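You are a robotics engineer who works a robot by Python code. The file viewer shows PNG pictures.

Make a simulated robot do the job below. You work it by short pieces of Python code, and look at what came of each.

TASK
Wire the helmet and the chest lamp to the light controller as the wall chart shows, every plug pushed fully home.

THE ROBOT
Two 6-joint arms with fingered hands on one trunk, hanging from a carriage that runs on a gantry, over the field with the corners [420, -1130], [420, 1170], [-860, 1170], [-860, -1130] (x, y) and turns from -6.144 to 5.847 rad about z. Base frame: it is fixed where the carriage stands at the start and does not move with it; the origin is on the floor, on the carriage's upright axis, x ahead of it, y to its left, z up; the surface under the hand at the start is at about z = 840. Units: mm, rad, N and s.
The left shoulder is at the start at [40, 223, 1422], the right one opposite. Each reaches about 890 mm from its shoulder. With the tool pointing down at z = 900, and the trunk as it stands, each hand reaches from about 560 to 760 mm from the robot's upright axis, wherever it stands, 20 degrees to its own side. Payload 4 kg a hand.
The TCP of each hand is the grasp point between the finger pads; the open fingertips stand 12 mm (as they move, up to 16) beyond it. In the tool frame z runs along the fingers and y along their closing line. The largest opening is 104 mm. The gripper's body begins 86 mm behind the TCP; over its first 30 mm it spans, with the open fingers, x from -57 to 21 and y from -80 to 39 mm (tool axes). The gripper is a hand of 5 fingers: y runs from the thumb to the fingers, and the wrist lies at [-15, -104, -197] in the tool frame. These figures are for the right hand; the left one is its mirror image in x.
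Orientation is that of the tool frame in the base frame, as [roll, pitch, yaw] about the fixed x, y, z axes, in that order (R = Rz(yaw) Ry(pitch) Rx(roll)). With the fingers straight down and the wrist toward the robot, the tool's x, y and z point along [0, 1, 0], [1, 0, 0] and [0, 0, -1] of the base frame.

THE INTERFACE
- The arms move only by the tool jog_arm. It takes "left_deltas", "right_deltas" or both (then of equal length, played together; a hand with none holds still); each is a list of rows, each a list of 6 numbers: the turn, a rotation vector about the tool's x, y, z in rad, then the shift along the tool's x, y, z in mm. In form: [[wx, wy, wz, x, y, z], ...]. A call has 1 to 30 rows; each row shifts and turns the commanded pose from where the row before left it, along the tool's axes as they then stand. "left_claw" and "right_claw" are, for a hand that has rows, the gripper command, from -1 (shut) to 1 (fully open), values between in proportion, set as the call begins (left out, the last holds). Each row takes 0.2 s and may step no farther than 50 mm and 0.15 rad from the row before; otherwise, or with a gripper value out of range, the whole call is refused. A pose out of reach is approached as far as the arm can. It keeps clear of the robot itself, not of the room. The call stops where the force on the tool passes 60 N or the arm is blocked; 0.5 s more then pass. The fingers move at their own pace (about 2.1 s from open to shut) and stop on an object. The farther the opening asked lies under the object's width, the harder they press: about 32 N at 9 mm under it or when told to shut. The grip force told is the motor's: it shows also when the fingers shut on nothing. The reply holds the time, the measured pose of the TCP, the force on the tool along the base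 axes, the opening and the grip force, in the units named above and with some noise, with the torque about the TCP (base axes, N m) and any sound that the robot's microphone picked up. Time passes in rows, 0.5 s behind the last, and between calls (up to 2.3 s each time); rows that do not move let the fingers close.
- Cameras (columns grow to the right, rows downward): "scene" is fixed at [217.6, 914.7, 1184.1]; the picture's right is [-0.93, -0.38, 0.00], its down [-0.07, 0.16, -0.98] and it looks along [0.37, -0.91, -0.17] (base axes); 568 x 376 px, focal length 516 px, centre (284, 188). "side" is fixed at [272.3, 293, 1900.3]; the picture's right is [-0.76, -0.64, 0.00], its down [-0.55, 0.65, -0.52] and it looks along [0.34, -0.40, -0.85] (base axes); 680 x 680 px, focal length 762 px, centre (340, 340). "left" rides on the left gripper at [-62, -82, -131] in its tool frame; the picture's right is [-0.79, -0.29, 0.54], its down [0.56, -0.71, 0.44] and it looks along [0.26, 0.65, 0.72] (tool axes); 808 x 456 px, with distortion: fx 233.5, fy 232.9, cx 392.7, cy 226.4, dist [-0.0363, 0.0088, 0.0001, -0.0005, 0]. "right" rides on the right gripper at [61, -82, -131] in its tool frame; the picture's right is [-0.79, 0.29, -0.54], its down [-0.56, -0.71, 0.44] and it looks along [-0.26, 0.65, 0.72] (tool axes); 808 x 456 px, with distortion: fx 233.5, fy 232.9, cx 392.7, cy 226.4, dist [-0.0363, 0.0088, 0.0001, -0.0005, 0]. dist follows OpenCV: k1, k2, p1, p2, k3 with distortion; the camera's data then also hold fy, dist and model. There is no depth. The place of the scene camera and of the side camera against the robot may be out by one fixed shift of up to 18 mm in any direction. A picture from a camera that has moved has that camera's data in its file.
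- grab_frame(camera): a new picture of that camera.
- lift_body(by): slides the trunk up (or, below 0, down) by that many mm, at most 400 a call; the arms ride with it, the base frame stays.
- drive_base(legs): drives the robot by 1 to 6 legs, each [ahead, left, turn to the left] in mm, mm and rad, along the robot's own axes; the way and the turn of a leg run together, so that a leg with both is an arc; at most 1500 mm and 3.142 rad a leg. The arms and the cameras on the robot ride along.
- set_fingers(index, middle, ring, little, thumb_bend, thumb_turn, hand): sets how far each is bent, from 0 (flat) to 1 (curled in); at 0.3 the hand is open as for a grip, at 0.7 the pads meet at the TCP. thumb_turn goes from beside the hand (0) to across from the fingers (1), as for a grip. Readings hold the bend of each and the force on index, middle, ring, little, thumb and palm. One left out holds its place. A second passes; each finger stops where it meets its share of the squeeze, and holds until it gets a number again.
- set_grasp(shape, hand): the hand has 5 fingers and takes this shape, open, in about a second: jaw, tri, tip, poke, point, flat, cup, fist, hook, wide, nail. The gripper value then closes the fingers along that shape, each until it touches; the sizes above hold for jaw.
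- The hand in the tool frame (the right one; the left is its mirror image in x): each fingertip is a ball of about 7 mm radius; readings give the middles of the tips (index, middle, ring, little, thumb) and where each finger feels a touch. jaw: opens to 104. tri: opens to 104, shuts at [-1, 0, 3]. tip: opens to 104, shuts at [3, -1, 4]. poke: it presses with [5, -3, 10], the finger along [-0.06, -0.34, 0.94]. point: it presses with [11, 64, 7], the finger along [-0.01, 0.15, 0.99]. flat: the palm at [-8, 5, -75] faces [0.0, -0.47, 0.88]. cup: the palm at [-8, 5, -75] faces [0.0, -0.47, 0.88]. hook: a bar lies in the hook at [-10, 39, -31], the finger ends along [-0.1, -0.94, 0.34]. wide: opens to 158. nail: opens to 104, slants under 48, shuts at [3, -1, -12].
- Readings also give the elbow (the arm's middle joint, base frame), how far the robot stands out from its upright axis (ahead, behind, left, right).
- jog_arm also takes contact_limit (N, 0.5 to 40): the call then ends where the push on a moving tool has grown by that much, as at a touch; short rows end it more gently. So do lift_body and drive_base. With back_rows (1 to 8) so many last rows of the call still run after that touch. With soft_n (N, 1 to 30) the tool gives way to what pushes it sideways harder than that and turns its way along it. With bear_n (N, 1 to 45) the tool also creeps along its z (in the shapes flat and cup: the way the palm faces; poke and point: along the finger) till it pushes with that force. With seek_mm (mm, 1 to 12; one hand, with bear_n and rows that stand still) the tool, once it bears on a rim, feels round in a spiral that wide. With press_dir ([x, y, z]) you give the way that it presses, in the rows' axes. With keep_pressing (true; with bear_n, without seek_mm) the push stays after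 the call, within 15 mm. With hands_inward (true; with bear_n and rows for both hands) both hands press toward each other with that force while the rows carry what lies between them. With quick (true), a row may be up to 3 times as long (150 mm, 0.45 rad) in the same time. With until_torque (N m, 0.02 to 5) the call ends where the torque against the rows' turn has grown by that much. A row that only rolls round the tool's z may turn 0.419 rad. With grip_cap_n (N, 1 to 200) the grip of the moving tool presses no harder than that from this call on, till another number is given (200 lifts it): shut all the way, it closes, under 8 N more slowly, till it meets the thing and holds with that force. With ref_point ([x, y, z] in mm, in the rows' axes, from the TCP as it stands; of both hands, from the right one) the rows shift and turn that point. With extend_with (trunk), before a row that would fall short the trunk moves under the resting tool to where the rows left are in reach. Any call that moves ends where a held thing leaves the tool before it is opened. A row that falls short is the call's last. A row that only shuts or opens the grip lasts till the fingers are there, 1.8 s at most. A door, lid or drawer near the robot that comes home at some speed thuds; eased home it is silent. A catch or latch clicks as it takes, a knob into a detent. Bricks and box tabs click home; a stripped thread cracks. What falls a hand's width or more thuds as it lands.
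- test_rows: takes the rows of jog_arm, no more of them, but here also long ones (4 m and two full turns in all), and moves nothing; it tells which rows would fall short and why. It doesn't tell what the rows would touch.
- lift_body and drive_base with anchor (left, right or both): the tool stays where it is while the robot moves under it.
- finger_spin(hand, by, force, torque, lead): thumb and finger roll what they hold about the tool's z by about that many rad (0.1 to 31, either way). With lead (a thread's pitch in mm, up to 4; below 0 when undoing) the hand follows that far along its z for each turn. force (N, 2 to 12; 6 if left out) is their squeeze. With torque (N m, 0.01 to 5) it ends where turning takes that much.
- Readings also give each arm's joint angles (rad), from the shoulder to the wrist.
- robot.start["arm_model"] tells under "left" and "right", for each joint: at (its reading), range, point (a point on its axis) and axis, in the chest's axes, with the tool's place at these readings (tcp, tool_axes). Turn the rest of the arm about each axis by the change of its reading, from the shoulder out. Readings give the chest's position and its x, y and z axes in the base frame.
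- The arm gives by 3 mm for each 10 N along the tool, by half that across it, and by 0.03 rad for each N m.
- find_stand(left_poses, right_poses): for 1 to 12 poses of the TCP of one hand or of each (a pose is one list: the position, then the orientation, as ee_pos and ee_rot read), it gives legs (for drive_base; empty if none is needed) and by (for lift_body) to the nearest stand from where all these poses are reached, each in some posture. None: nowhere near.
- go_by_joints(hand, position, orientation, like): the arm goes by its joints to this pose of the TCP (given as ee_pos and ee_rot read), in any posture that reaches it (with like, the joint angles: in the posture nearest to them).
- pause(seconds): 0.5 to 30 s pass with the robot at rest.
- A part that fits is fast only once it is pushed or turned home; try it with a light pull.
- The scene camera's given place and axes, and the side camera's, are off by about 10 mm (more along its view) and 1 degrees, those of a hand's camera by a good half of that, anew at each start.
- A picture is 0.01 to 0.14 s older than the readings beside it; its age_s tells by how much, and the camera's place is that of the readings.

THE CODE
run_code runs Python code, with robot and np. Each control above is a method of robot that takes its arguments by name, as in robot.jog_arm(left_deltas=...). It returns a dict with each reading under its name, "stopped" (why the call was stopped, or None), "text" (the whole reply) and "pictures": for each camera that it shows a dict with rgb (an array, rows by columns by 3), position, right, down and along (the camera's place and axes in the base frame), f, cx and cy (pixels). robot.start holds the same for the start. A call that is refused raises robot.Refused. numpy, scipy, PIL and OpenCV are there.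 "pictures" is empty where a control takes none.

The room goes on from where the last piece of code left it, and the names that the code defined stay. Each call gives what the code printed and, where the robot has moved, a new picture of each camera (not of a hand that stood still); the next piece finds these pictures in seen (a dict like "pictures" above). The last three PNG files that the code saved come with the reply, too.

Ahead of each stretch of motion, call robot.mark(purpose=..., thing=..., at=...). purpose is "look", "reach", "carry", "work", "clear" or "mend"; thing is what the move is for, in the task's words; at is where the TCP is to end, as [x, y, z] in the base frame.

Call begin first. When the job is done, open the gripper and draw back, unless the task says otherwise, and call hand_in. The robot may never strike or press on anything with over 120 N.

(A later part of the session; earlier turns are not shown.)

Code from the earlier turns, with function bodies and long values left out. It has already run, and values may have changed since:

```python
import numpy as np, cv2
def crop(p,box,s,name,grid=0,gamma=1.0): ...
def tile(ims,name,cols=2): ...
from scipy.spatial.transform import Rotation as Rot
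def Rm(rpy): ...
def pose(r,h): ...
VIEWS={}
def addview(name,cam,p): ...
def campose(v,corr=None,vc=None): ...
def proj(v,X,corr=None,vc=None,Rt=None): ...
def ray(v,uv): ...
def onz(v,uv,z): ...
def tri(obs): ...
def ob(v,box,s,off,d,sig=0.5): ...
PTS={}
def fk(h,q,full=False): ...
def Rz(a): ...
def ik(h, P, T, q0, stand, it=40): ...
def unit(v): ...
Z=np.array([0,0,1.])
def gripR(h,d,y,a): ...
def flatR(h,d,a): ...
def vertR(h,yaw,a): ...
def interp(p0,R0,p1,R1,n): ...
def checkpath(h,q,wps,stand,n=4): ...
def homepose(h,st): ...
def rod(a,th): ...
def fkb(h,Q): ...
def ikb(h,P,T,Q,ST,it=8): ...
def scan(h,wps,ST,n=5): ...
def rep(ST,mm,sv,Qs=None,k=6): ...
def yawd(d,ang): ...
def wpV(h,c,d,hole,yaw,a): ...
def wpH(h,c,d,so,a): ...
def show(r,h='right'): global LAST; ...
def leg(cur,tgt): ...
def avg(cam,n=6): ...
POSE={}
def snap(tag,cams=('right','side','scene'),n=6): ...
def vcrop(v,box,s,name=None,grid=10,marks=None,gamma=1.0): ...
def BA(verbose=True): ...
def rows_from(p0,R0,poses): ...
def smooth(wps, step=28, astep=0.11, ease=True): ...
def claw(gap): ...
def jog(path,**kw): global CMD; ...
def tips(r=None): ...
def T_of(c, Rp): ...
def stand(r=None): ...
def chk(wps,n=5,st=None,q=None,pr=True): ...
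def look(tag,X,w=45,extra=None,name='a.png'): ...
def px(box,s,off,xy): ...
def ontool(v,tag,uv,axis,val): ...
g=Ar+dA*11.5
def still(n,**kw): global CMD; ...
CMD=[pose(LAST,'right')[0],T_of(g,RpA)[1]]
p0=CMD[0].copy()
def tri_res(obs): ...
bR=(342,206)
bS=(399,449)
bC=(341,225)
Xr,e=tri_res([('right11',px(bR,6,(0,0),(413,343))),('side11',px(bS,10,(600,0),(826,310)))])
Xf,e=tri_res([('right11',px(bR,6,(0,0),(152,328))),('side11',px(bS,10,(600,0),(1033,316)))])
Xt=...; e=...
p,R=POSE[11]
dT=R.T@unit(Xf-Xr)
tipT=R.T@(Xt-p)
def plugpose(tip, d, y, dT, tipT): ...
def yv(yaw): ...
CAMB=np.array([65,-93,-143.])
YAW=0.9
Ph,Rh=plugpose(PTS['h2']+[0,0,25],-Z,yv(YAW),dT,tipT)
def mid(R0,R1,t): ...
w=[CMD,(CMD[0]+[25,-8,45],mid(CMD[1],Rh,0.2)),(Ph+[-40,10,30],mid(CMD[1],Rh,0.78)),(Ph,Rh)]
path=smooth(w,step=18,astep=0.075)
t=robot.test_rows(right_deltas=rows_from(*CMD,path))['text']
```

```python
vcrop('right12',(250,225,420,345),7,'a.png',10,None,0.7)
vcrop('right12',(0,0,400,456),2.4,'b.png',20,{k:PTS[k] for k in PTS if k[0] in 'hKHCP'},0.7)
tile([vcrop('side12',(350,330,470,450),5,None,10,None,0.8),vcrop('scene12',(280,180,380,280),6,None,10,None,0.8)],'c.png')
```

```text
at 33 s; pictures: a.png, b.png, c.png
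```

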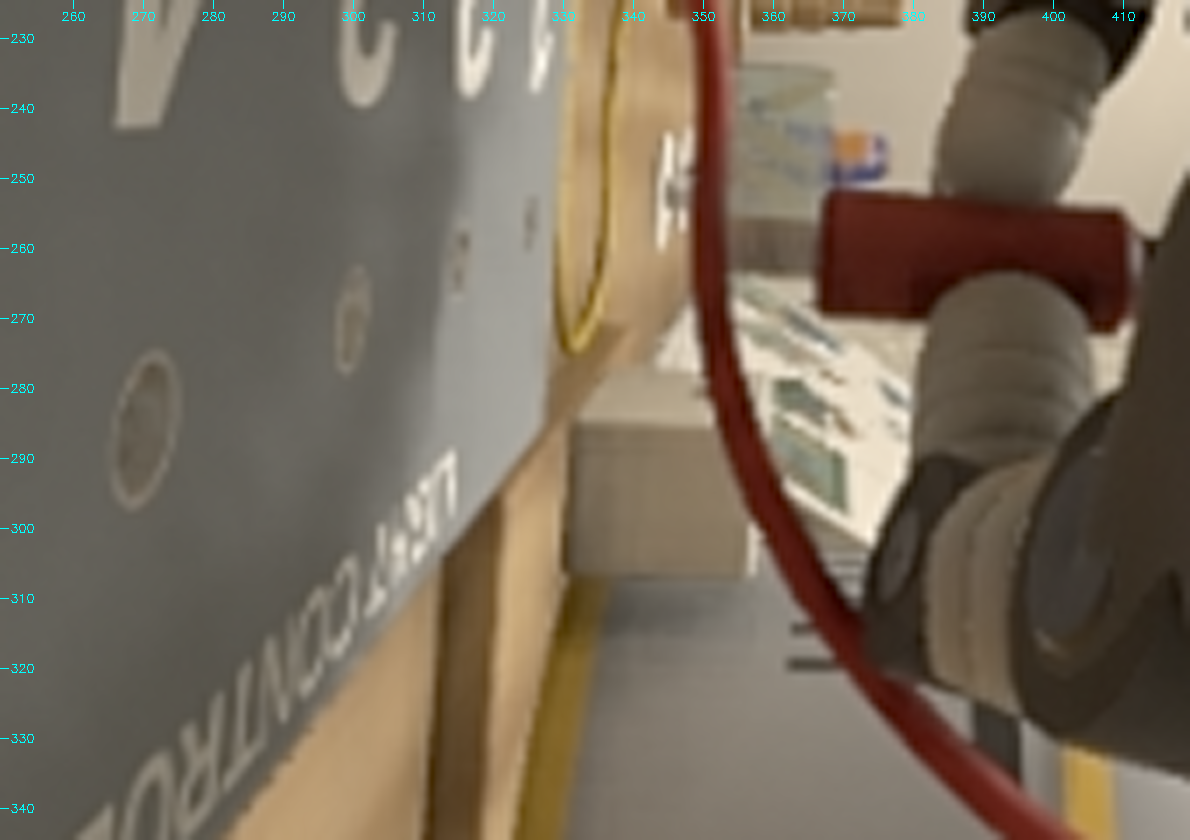

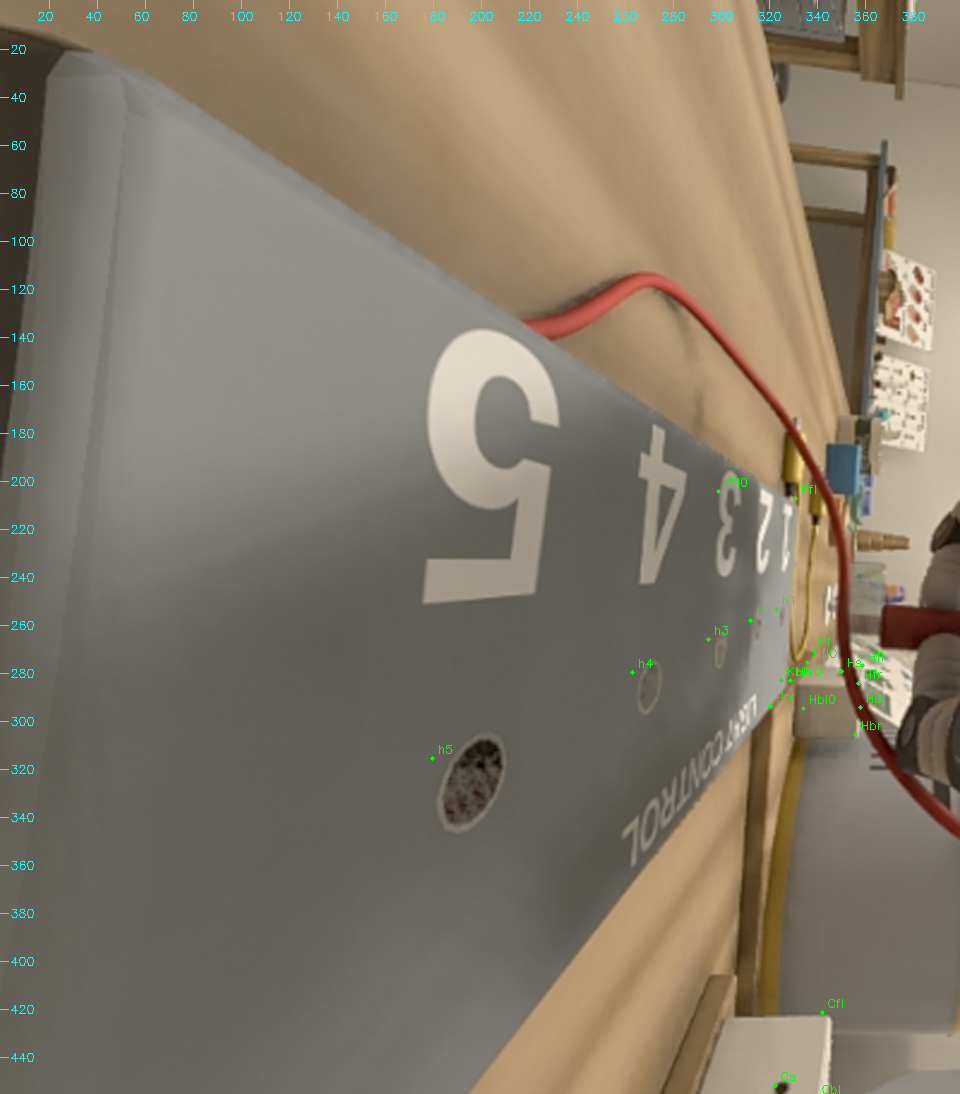

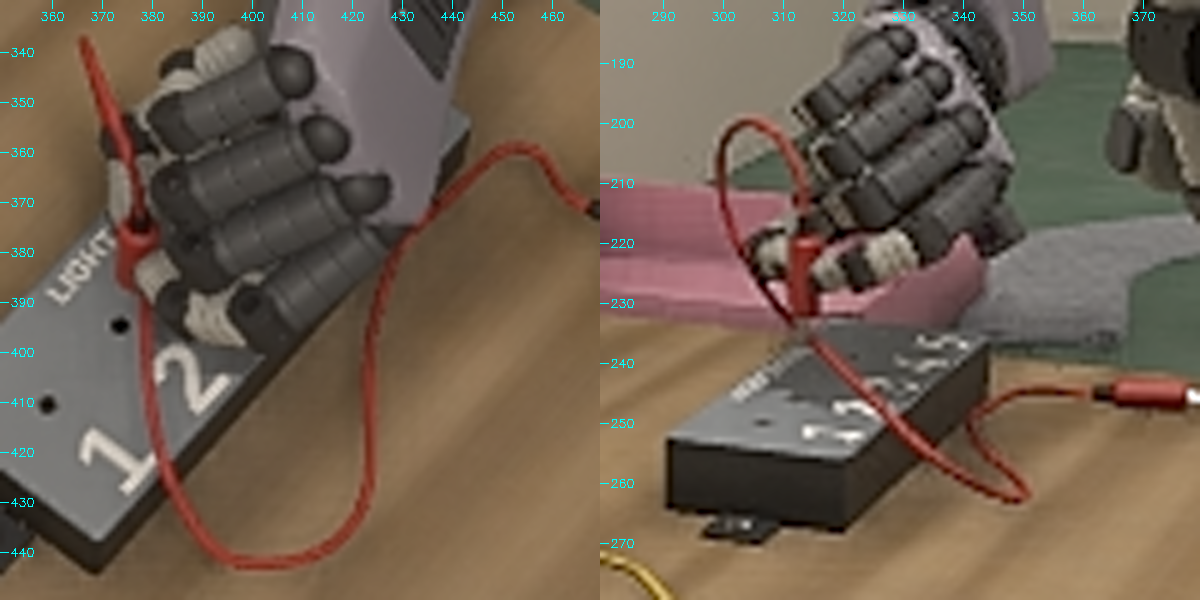

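```python
ob('right12',(250,225),7,(0,0),dict(h4=(145,429),h3=(352,320),h2=(461,261),h1=(531,223)),0.4)
ob('right12',(0,0),2.4,(0,0),dict(h5=(472,782)),1.0)
ob('right12',(250,225),7,(0,0),dict(Hbr=(755,575),Hfr=(760,425),Hfr0=(567,424)),1.0)
ob('right12',(0,0),2.4,(0,0),dict(Cs=(781,1087),Cfl=(831,1017)),0.8)
ob('right12',(250,225),7,(0,0),dict(p12f=(820,252),p12r=(1122,271)),0.5)
ob('side12',(344,357),10,(600,0),dict(p12r=(935,188)),0.5)
ob('scene12',(282,205),10,(0,600),dict(p12f=(321,874),p12r=(324,748)),0.5)
ob('right11',bR,6,(0,0),dict(p11r=(413,343),p11f=(152,328),p11t=(62,323)),0.5)
ob('side11',bS,10,(600,0),dict(p11r=(826,310),p11f=(1033,316),p11t=(1098,320)),0.5)
ob('scene11',bC,10,(0,600),dict(p11t=(428,912)),0.7)
# fingertips seen by the hand camera
ob('right9',(340,208),6,(0,0),dict(right9i=(343,160),right9t=(300,450)),1.3)
ob('side9',(397,458),10,(600,0),dict(right9i=(881,436),right9t=(917,188)),0.8)
ob('right9',(340,208),6,(0,0),dict(p9f=(157,297),p9r=(417,325)),0.5)
ob('side9',(397,458),10,(600,0),dict(p9f=(1028,320),p9r=(826,303)),0.5)
SV=np.array([.003]*3+[1.2]*3)
BA()
for k in ['h1','h2','h4','Cs','Hs','Kfl0','p12f','p12r','p11r','p11f','p11t','p9f','p9r']: print(k,PTS[k])
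def epi(v1,pts1,v2,pts2):
    from scipy.interpolate import interp1d
    p2=np.array(pts2,float); f=interp1d(np.arange(len(p2)),p2,axis=0); c2=f(np.linspace(0,len(p2)-1,200)); out=[]
    for u in pts1:
        t,d=ray(v1,u); best=None
        for w in c2:
            t2,d2=ray(v2,w); n=unit(np.cross(d,d2)); e=abs(np.dot(t2-t,n))
            if best is None or e<best[0]: best=(e,w)
        out.append(np.r_[tri([(v1,u),(v2,best[1])]),best[0]])
    return np.array(out)
sc=[px((280,180),6,(600,0),q) for q in [(722,200),(735,245),(765,293),(800,332),(850,378),(900,425),(950,462),(1000,492)]]
rc=[(430,357),(410,352),(391,340),(370,315),(357,292),(352,272),(351,250),(351,228),(345,205),(332,178),(310,152),(285,122),(270,116)]
print(epi('scene12',sc[1:],'right12',rc))
sdc=[(379,388),(379,400),(380,412),(383,425),(390,437)]
print(epi('side12',sdc,'right12',rc)); print(epi('side12',sdc,'scene12',sc))
```

```text
side [0.04 0.01 0.06] [ 1.51  2.06 -3.7 ]
scene [ 0.85  0.08 -0.41] [ 8.34  1.18 -6.85]
left [-0.15 -0.26 -0.06] [ 2.92 -1.09  5.51]
right [0.16 0.18 0.04] [2.81 6.69 2.34]
  right0 [-0.04  0.05 -0.03] [0.51 0.48 0.04]
  left0 [-0.03 -0.05 -0.01] [ 0.25 -0.1   0.2 ]
  right1 [ 0.09 -0.02 -0.02] [-0.37 -0.13  0.67]
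  right2 [ 0.01  0.07 -0.02] [1.19 0.42 0.31]
  right9 [-0.03 -0.02  0.  ] [-0.35  0.64 -0.49]
  right11 [-0.   -0.01  0.  ] [-0.26  0.07 -0.02]
  right12 [ 0.01 -0.03  0.08] [-0.36 -1.07 -0.41]
cost 46.23163145012518 191
h1 [ 572.16 -110.36  869.78]
h2 [ 572.22 -145.22  869.64]
h4 [ 572.37 -215.06  869.55]
Cs [ 731.52 -104.94  879.67]
Hs [631.29  94.31 880.04]
Kfl0 [532.83 -86.99 841.51]
p12f [ 569.35 -147.85  902.19]
p12r [ 569.68 -147.3   930.51]
p11r [433.68 -79.75 878.85]
p11f [410.85 -97.28 879.94]
p11t [ 403.12 -102.97  879.83]
p9f [409.99 -95.88 846.77]
p9r [433.6 -79.8 845.8]
[[ 607.86 -176.54  919.25    0.12]
 [ 592.66 -169.1   903.3     0.23]
 [ 573.87 -155.85  893.27    0.16]
 [ 543.31 -123.3   886.91    0.06]
 [ 519.59 -109.63  875.56    0.52]
 [ 502.3  -114.28  862.79    0.21]
 [ 488.4  -132.11  848.37    0.35]]
[[ 567.4  -149.97  892.14    0.11]
 [ 555.32 -135.16  890.02    0.45]
 [ 543.13 -122.02  886.79    0.28]
 [ 528.21 -110.8   880.62    0.25]
 [ 510.86 -106.21  870.58    0.3 ]]
[[ 567.74 -150.2   891.59    0.26]
 [ 555.44 -135.34  889.76    0.37]
 [ 542.77 -121.9   887.14    0.25]
 [ 527.75 -110.58  881.28    0.33]
 [ 510.35 -105.86  871.61    0.24]]
at 33 s; pictures: none, as the robot has not moved
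```

```python
def inhand(f,r_,L):
    # in-hand tip and direction, against the commanded pose
    d=unit(np.array(f)-np.array(r_)); return CMD[1].T@d, CMD[1].T@(np.array(f)+d*L-CMD[0])
dT2,tipT2=inhand(PTS['p12f'],PTS['p12r'],9.6); print(dT,dT2,tipT,tipT2)
dT=unit(dT+dT2); tipT=CMD[1].T@(PTS['p12f']-CMD[0])+dT*9.6
YAW=0.65
Ph,Rh=plugpose(PTS['h2']+[0,0,11],-Z,yv(YAW),dT,tipT)
print('cam box',Ph+Rh@CAMB-[0,0,20.5]); chk([(Ph,Rh),(Ph-[0,0,22],Rh)])
def tippath(tips_,Rs): return [(np.array(t_,float)-R_@tipT,R_) for t_,R_ in zip(tips_,Rs)]
t0_=CMD[0]+CMD[1]@tipT; t1_=PTS['h2']+[0,0,11]
us=[0.08,0.25,0.45,0.65,0.85,0.96,1.0]
path=tippath([t0_+(t1_-t0_)*np.array([min(1,1.4*u),min(1,1.4*u),u*u]) for u in us],[mid(CMD[1],Rh,min(1,1.1*u)) for u in us])
robot.mark(purpose='carry',thing='barrel plug of the red chest lamp lead',at=Ph.round().tolist())
r=jog(path)
snap(13); look(13,PTS['h2']+[0,0,20],50,{k:PTS[k] for k in ['h1','h2','h3','h4']})
```

```text
[ 0.85 -0.3   0.44] [ 0.86 -0.3   0.42] [ 23.82 -10.99   3.77] [ 26.68 -11.     1.56]
cam box [ 508.45 -303.45  864.49]
[-0.29  0.58  0.    1.61  2.21 -0.68 -2.83] marg 0.17 sv 0.23 err 0.000 elbow [ 307. -515. 1138.] wrist [ 522. -343.  973.] cam [ 512. -287.  887.]
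[-0.25  0.54  0.    1.51  2.22 -0.74 -2.9 ] marg 0.11 sv 0.23 err 0.000 elbow [ 306. -500. 1129.] wrist [ 522. -343.  951.] cam [ 512. -287.  865.]
stopped: None t 34.6
  right_ee_pos [578.2, -135.8, 905.6]
  right_ee_rot [2.537, 1.022, -3.028]
  right_wrist_force [0.4, -0.1, 0.6]
  right_wrist_torque [0.02, -0.01, 0.0]
  right_finger_gap 5.9
  right_finger_force 4.3
  right_shape nail
  right_bend [0.75, 0.98, 1.0, 1.0, 0.5, 1.0]
  right_finger forces [3.1, 0.0, 0.1, 0.0, 3.2, 0.0]
  right_fingertips [[6.4, 6.9, -12.5], [-10.0, -4.4, -53.6], [-27.8, -4.5, -63.5], [-42.0, -8.6, -67.7], [-0.8, -14.8, -12.5]]
  right_touch [[4.4, 2.7, -10.7], None, None, None, [1.4, -7.7, -10.9]]
  right_joint angles [-0.293, 0.576, 0.0, 1.607, 2.204, -0.681, -2.829]
  right_elbow [303.3, -515.4, 1137.7]
  right joints allow a turn about the tool's z of [0.524, -1.571]
  robot x, y, heading [54.0, -190.5, 0.698]
  chest position [53.2, -191.1, 1422.2]
  err vs goal [-0.46  0.64 -1.77] [-4.89 -1.35 -3.2 ] mrad
right13 (316, 209, 416, 309) 6.0
side13 (344, 359, 404, 419) 10.0
scene13 (282, 208, 342, 268) 10.0
at 35 s; pictures: scene, right, side, a.png
```

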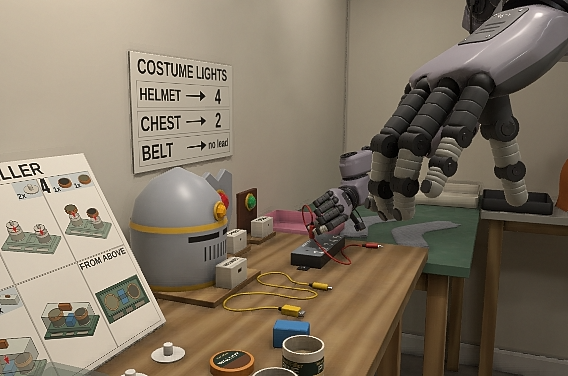

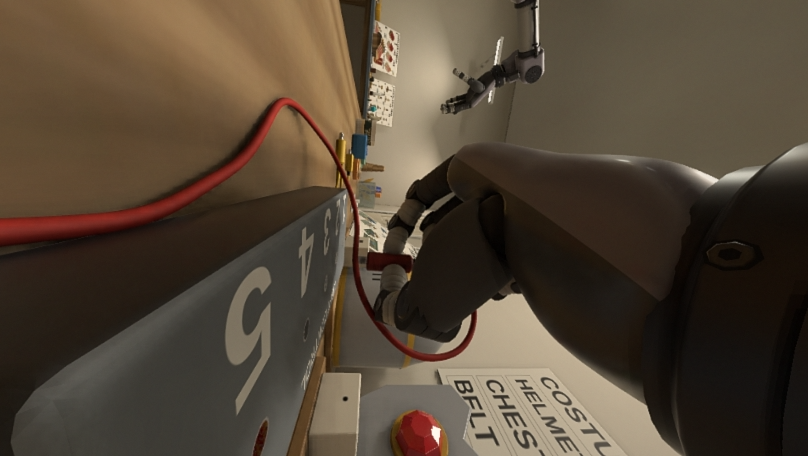

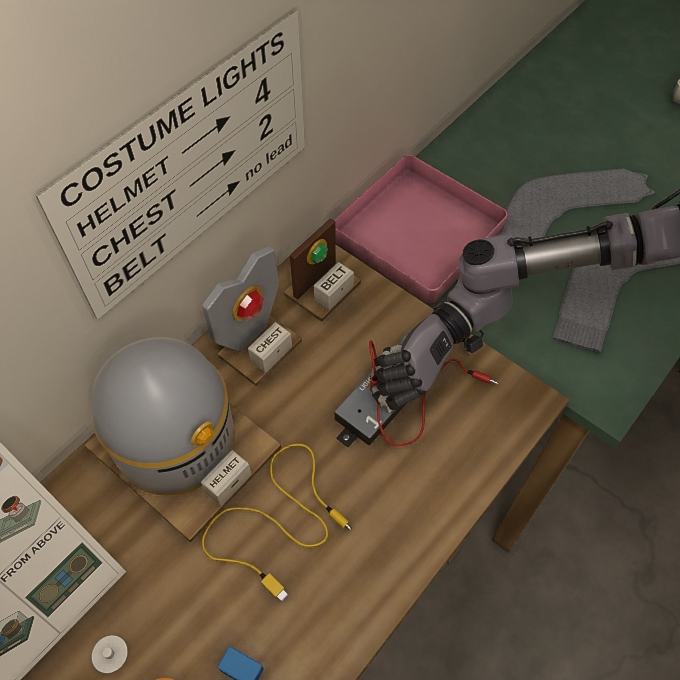

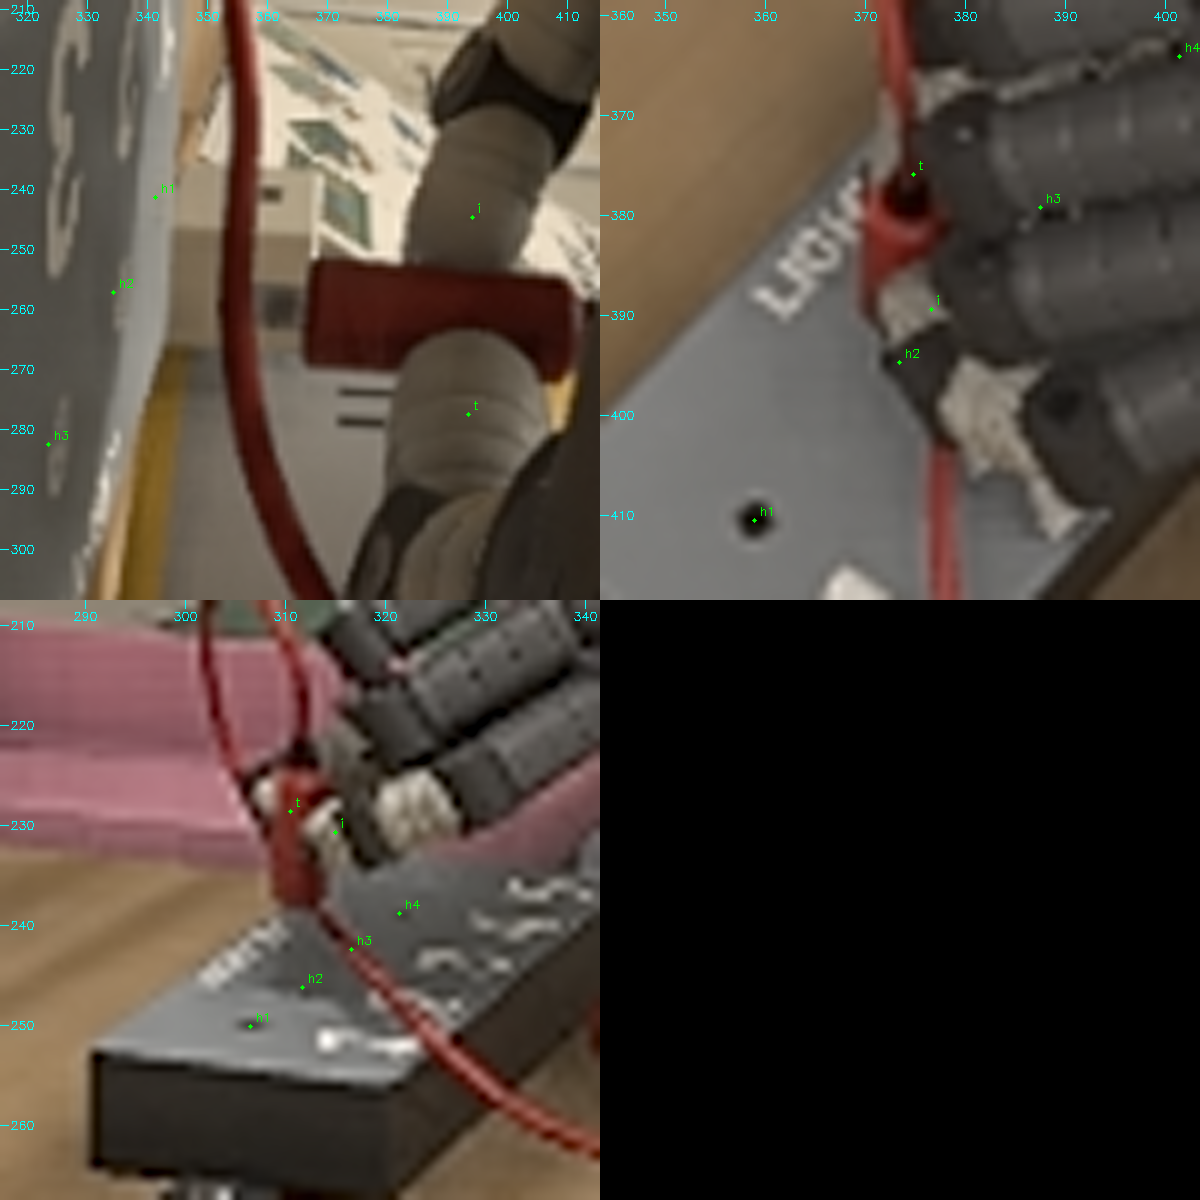

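```python
def redmask(v):
    a=np.asarray(VIEWS[v]['rgb']); r_,g_,b_=a[...,0],a[...,1],a[...,2]
    return (r_>1.75*g_)&(r_>35)
vcrop('right13',(250,80,500,380),4,'a.png',20,None,0.7)
tile([vcrop('side13',(350,330,470,450),5,None,10,None,0.8),vcrop('scene13',(280,180,380,280),6,None,10,None,0.8)],'b.png')
```

```text
at 35 s; pictures: a.png, b.png
```

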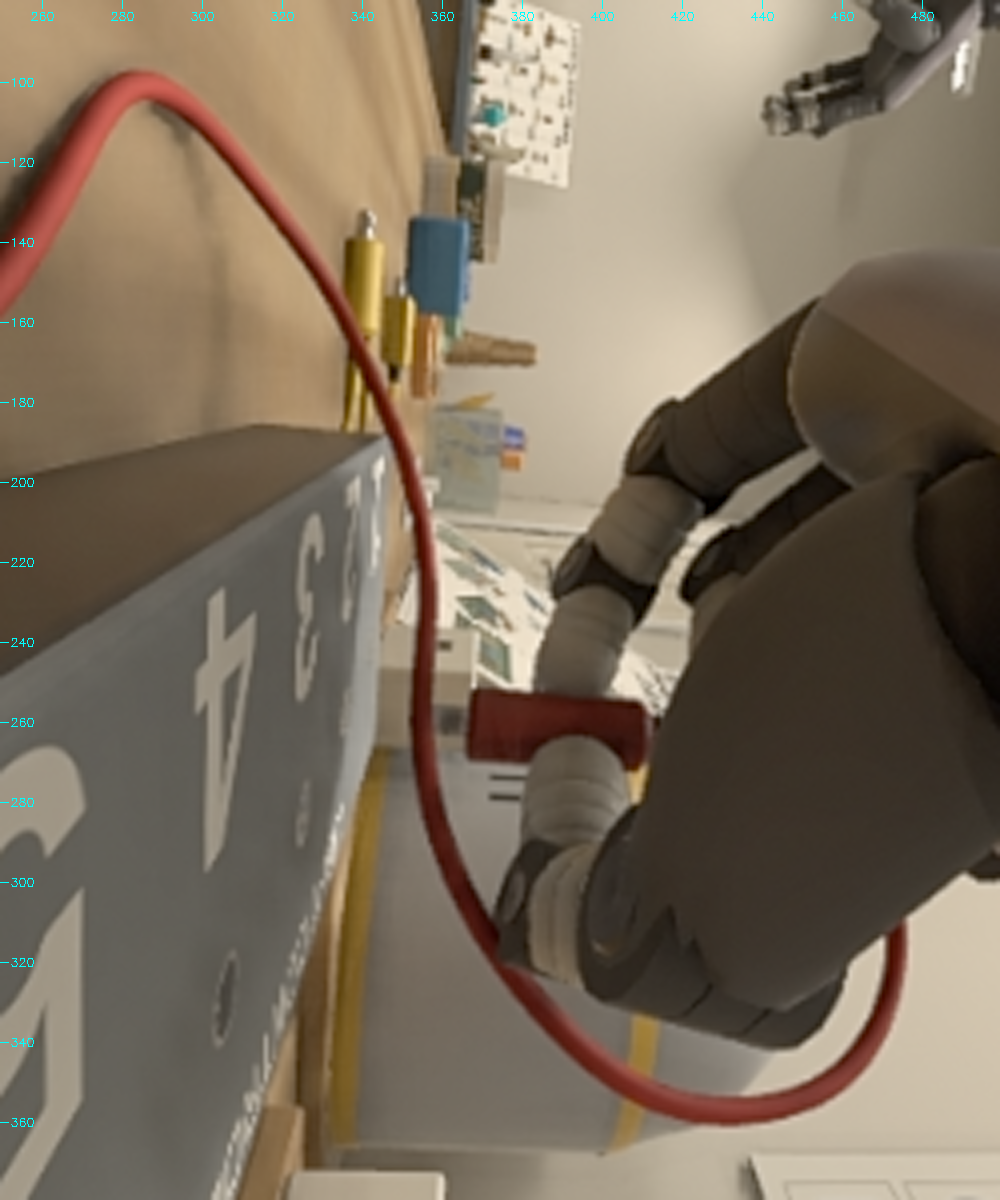

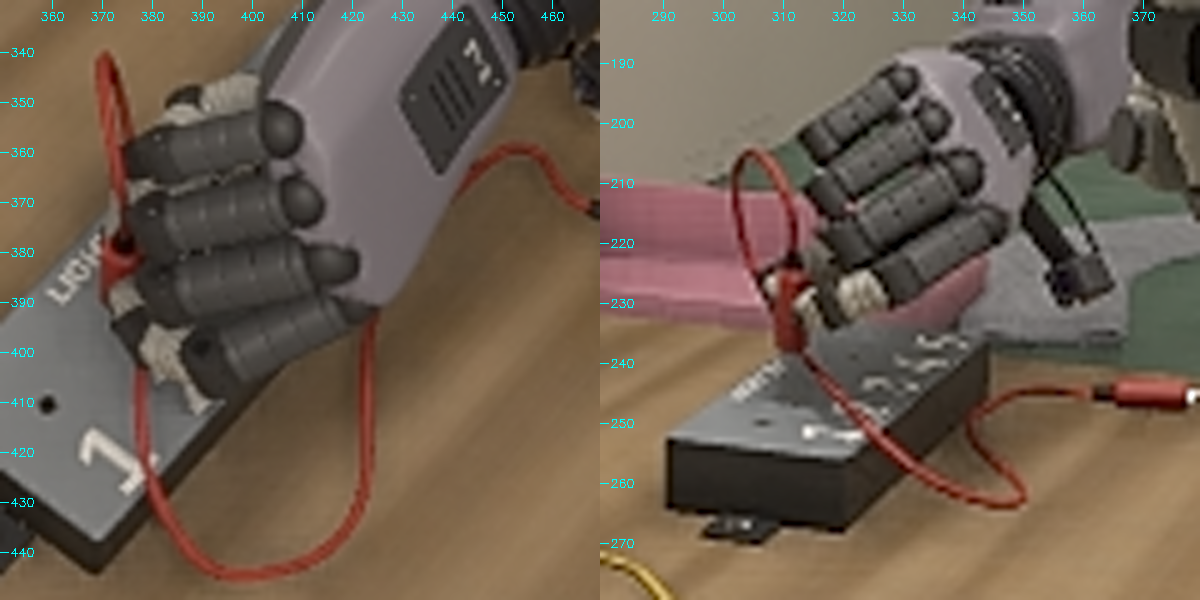

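```python
ob('right13',(316,209),6,(0,0),dict(h3=(58,449),h2=(122,300),Hs=(272,193),Hfr=(321,228),Hbr=(319,349)),0.7)
ob('right13',(250,80),4,(0,0),dict(h4=(225,998),Kfl=(386,437),Kfl0=(256,425)),0.7)
ob('right13',(316,209),6,(0,0),dict(p13f=(309,312),p13r=(568,330)),0.5)
ob('side13',(344,359),10,(600,0),dict(p13r=(905,211)),0.6)
ob('scene13',(282,208),10,(0,600),dict(p13f=(298,902),p13r=(301,776)),0.5)
BA()
for k in ['h2','p12f','p12r','p13f','p13r']: print(k,PTS[k])
sc=[px((280,180),6,(600,0),q) for q in [(750,153),(735,190),(742,240),(765,293),(805,355),(850,406),(900,455),(950,488),(1000,504)]]
rc=[px((250,80),4,(0,0),q) for q in [(897,940),(870,1040),(800,1098),(720,1110),(630,1085),(560,1025),(490,940),(445,850),(422,750),(424,680),(427,600),(415,490),(380,390),(330,290),(260,190),(190,105)]]
E=epi('scene13',sc[:-1],'right13',rc); print(E)
sdc=[(378,404),(378,412),(379,420),(382,430),(389,440)]
print(epi('side13',sdc,'right13',rc))
```

```text
side [0.02 0.01 0.07] [ 1.48  1.63 -3.6 ]
scene [ 0.84  0.09 -0.41] [ 8.16  1.03 -6.61]
left [-0.12 -0.27 -0.05] [ 2.88 -1.11  5.31]
right [0.1  0.15 0.07] [2.84 6.47 2.42]
  right0 [-0.01  0.05 -0.06] [0.56 0.56 0.03]
  left0 [-0.02 -0.05 -0.01] [ 0.25 -0.1   0.19]
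  right1 [ 0.12 -0.02 -0.05] [-0.26 -0.07  0.72]
  right2 [ 0.    0.07 -0.04] [1.28 0.38 0.3 ]
  right9 [-0.03 -0.02  0.  ] [-0.3  0.7 -0.5]
  right11 [-0.01 -0.01  0.  ] [-0.19  0.09 -0.02]
  right12 [ 0.03 -0.    0.06] [-0.31 -0.94 -0.33]
  right13 [-0.08 -0.05  0.1 ] [-0.38 -0.29 -0.09]
cost 52.015278552988185 204
h2 [ 572.23 -145.18  869.77]
p12f [ 569.32 -147.8   902.27]
p12r [ 569.67 -147.27  930.58]
p13f [ 573.28 -143.95  889.68]
p13r [ 573.26 -144.71  918.03]
[[ 597.53 -163.45  958.42    0.1 ]
 [ 609.96 -181.54  939.69    0.  ]
 [ 608.04 -184.92  919.42    0.08]
 [ 596.6  -180.2   900.58    0.02]
 [ 572.93 -159.72  883.39    0.26]
 [ 541.98 -119.95  877.48    0.01]
 [ 518.69 -105.79  866.02    0.64]
 [ 500.55 -109.73  854.64    0.64]]
[[ 555.25 -132.93  880.86    0.28]
 [ 547.37 -123.39  878.71    0.13]
 [ 538.56 -115.09  876.13    0.47]
 [ 526.84 -107.57  870.35    0.13]
 [ 511.05 -104.99  861.52    0.15]]
at 35 s; pictures: none, as the robot has not moved
```

```python
tipT=CMD[1].T@(PTS['p13f']-CMD[0])+dT*9.6
H=PTS['h2'].copy()
Rh=CMD[1]
robot.mark(purpose='work',thing='barrel plug of the red chest lamp lead into socket 2',at=(H-[0,0,9.6]-Rh@tipT).round().tolist())
path=tippath([H+[0,0,z] for z in (8,5,3,1.5,0.5,-0.5,-1.5,-2.5,-3.5,-4.5,-5.5)],[Rh]*11)
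r=jog(path,contact_limit=2)
print('tip now',pose(r,'right')[0]+pose(r,'right')[1]@tipT-H)
snap(14); look(14,H+[0,0,12],50,{k:PTS[k] for k in ['h1','h2','h3','h4']})
```

```text
stopped: stopped in row 10 (right hand): the force on the tool changed by as much as was asked; the commanded pose now lies on the row's line, as far along as the tool got t 37.1
  right_ee_pos [577.1, -138.7, 892.6]
  right_ee_rot [2.537, 1.022, -3.027]
  right_wrist_force [0.0, -0.9, -0.2]
  right_wrist_torque [0.01, -0.03, 0.01]
  right_finger_gap 5.8
  right_finger_force 4.2
  right_shape nail
  right_bend [0.75, 0.98, 1.0, 1.0, 0.5, 1.0]
  right_finger forces [3.2, 0.0, 0.0, 0.0, 3.5, 0.0]
  right_fingertips [[6.4, 6.9, -12.5], [-10.0, -4.4, -53.6], [-27.8, -4.5, -63.5], [-42.0, -8.6, -67.7], [-0.8, -14.8, -12.5]]
  right_touch [[3.9, 1.6, -9.7], None, None, None, [1.5, -8.0, -10.0]]
  right_joint angles [-0.276, 0.553, 0.0, 1.553, 2.211, -0.714, -2.869]
  right_elbow [305.4, -506.4, 1131.2]
  right joints allow a turn about the tool's z of [0.698, -1.571]
  robot x, y, heading [54.0, -190.5, 0.698]
  chest position [53.3, -191.1, 1422.1]
  stopped in row 10 (right hand) the force on the tool changed by as much as was asked; the commanded pose now lies on the row's line, as far along as the tool got
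  err vs goal [-0.51 -1.03  1.04] [-4.89 -1.36 -2.2 ] mrad
tip now [-0.49 -1.15 -4.43]
right14 (324, 213, 424, 313) 6.0
side14 (344, 361, 404, 421) 10.0
scene14 (282, 211, 342, 271) 10.0
at 37 s; pictures: scene, right, side, a.png
```

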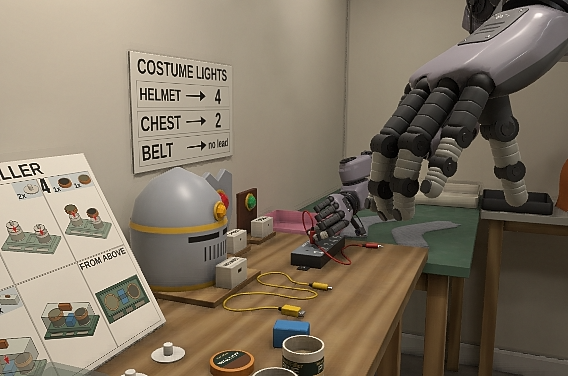

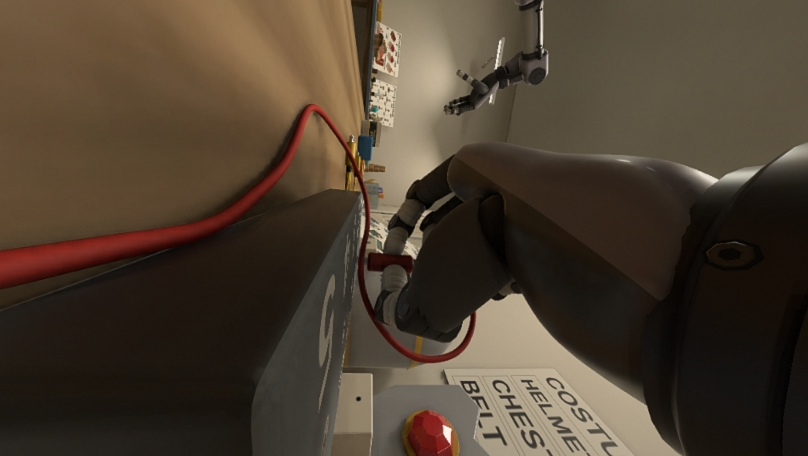

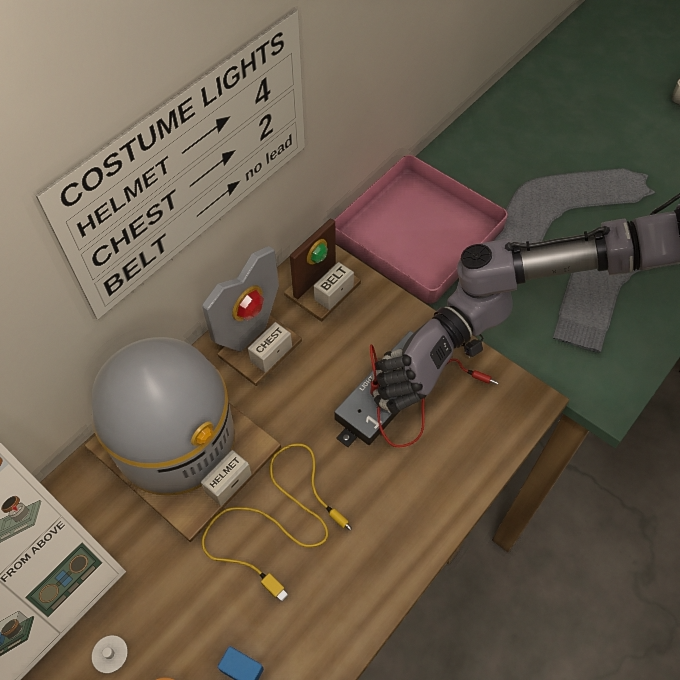

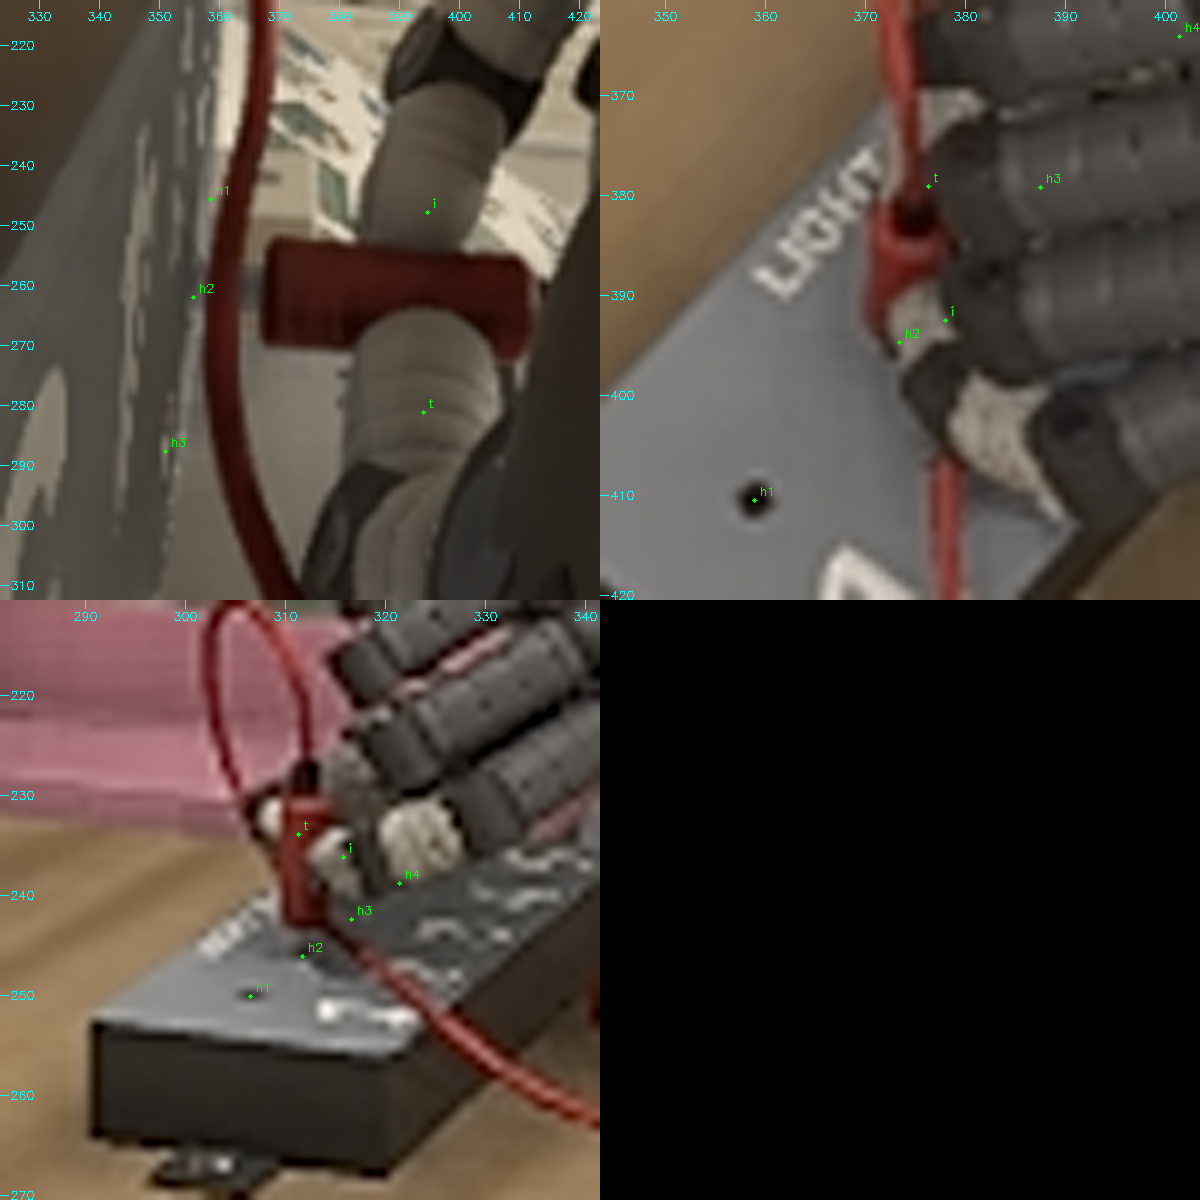

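```python
p0=CMD[0].copy(); CMD[1]=Rh
r=jog([(p0-[0,0,0.6*k],Rh) for k in range(1,11)],contact_limit=4)
print(pose(r,'right')[0]-p0)
snap(15); look(15,H+[0,0,12],50,{k:PTS[k] for k in ['h1','h2','h3','h4']})
```

```text
stopped: stopped in row 8 (right hand): the force on the tool changed by as much as was asked; the commanded pose now lies on the row's line, as far along as the tool got t 39.2
  right_ee_pos [577.8, -139.1, 889.4]
  right_ee_rot [2.537, 1.022, -3.027]
  right_wrist_force [0.2, 0.2, 0.3]
  right_wrist_torque [-0.01, -0.01, -0.01]
  right_finger_gap 5.1
  right_finger_force 7.9
  right_shape nail
  right_bend [0.75, 1.0, 1.0, 1.0, 0.5, 1.0]
  right_finger forces [7.3, 0.0, 0.0, 0.0, 7.4, 0.1]
  right_fingertips [[5.8, 6.9, -12.1], [-9.5, -2.4, -57.8], [-26.8, -3.8, -65.2], [-41.8, -7.3, -69.8], [-0.7, -13.2, -13.0]]
  right_touch [[4.1, 2.4, -9.0], None, None, None, [1.8, -8.2, -8.0]]
  right_joint angles [-0.272, 0.552, 0.0, 1.541, 2.215, -0.721, -2.878]
  right_elbow [303.9, -507.8, 1131.7]
  right joints allow a turn about the tool's z of [0.698, -1.571]
  robot x, y, heading [54.0, -190.5, 0.698]
  chest position [53.3, -191.1, 1422.1]
  stopped in row 8 (right hand) the force on the tool changed by as much as was asked; the commanded pose now lies on the row's line, as far along as the tool got
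  err vs goal [ 0.7 -0.4  2.8] [-4.89 -1.36 -2.2 ] mrad
[ 0.7 -0.4 -3.2]
right15 (327, 212, 427, 312) 6.0
side15 (344, 361, 404, 421) 10.0
scene15 (282, 211, 342, 271) 10.0
at 39 s; pictures: scene, side, a.png
```

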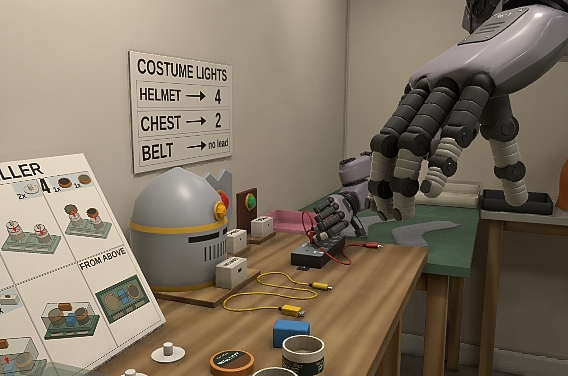

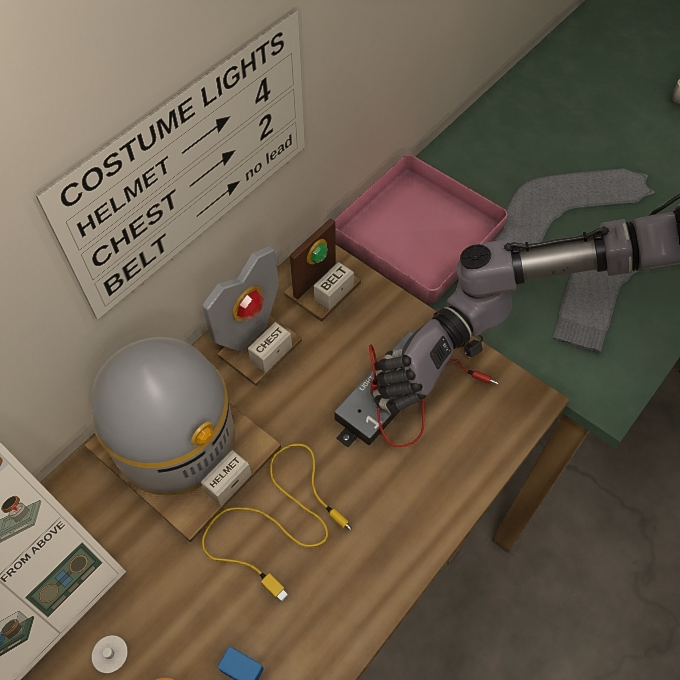

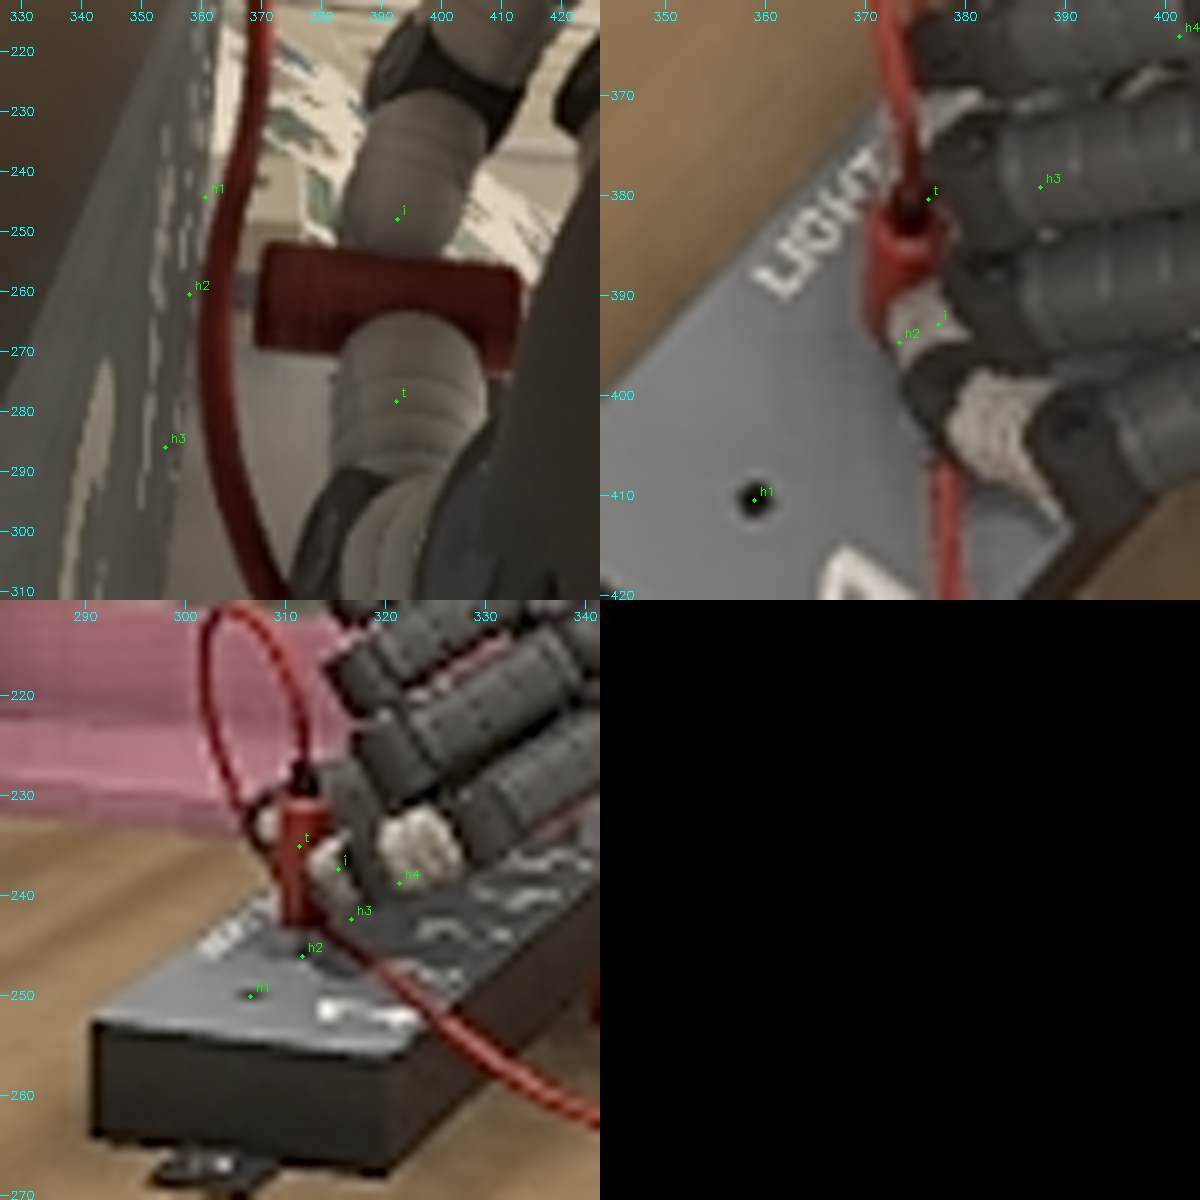

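```python
snap(15,n=16)
def enh(v,box,s,lo,hi,grid=5,marks=None):
    V=VIEWS[v]; keep=V['rgb']; V['rgb']=np.clip((keep-lo)/(hi-lo),0,1)*255
    a_=vcrop(v,box,s,None,grid,marks); V['rgb']=keep; return a_
tile([enh('scene15',(298,226,326,254),21,20,170),enh('scene0',(298,226,326,254),21,20,170),enh('side15',(360,374,388,402),21,10,170),enh('side0',(360,374,388,402),21,10,170)],'a.png')
tile([enh('right15',(345,240,385,280),15,20,130),enh('right14',(345,240,385,280),15,20,130),enh('right13',(325,235,375,285),12,20,150),enh('right15',(320,170,400,250),7.5,20,170,10,{k:PTS[k] for k in ['Kfl','Kfl0','Hs','Hfr','Yt']})],'b.png')
vcrop('right15',(240,150,500,456),3.6,'c.png',20,{k:PTS[k] for k in PTS if k[0] in 'hKHC'},0.6)
```

```text
at 39 s; pictures: a.png, b.png, c.png
```

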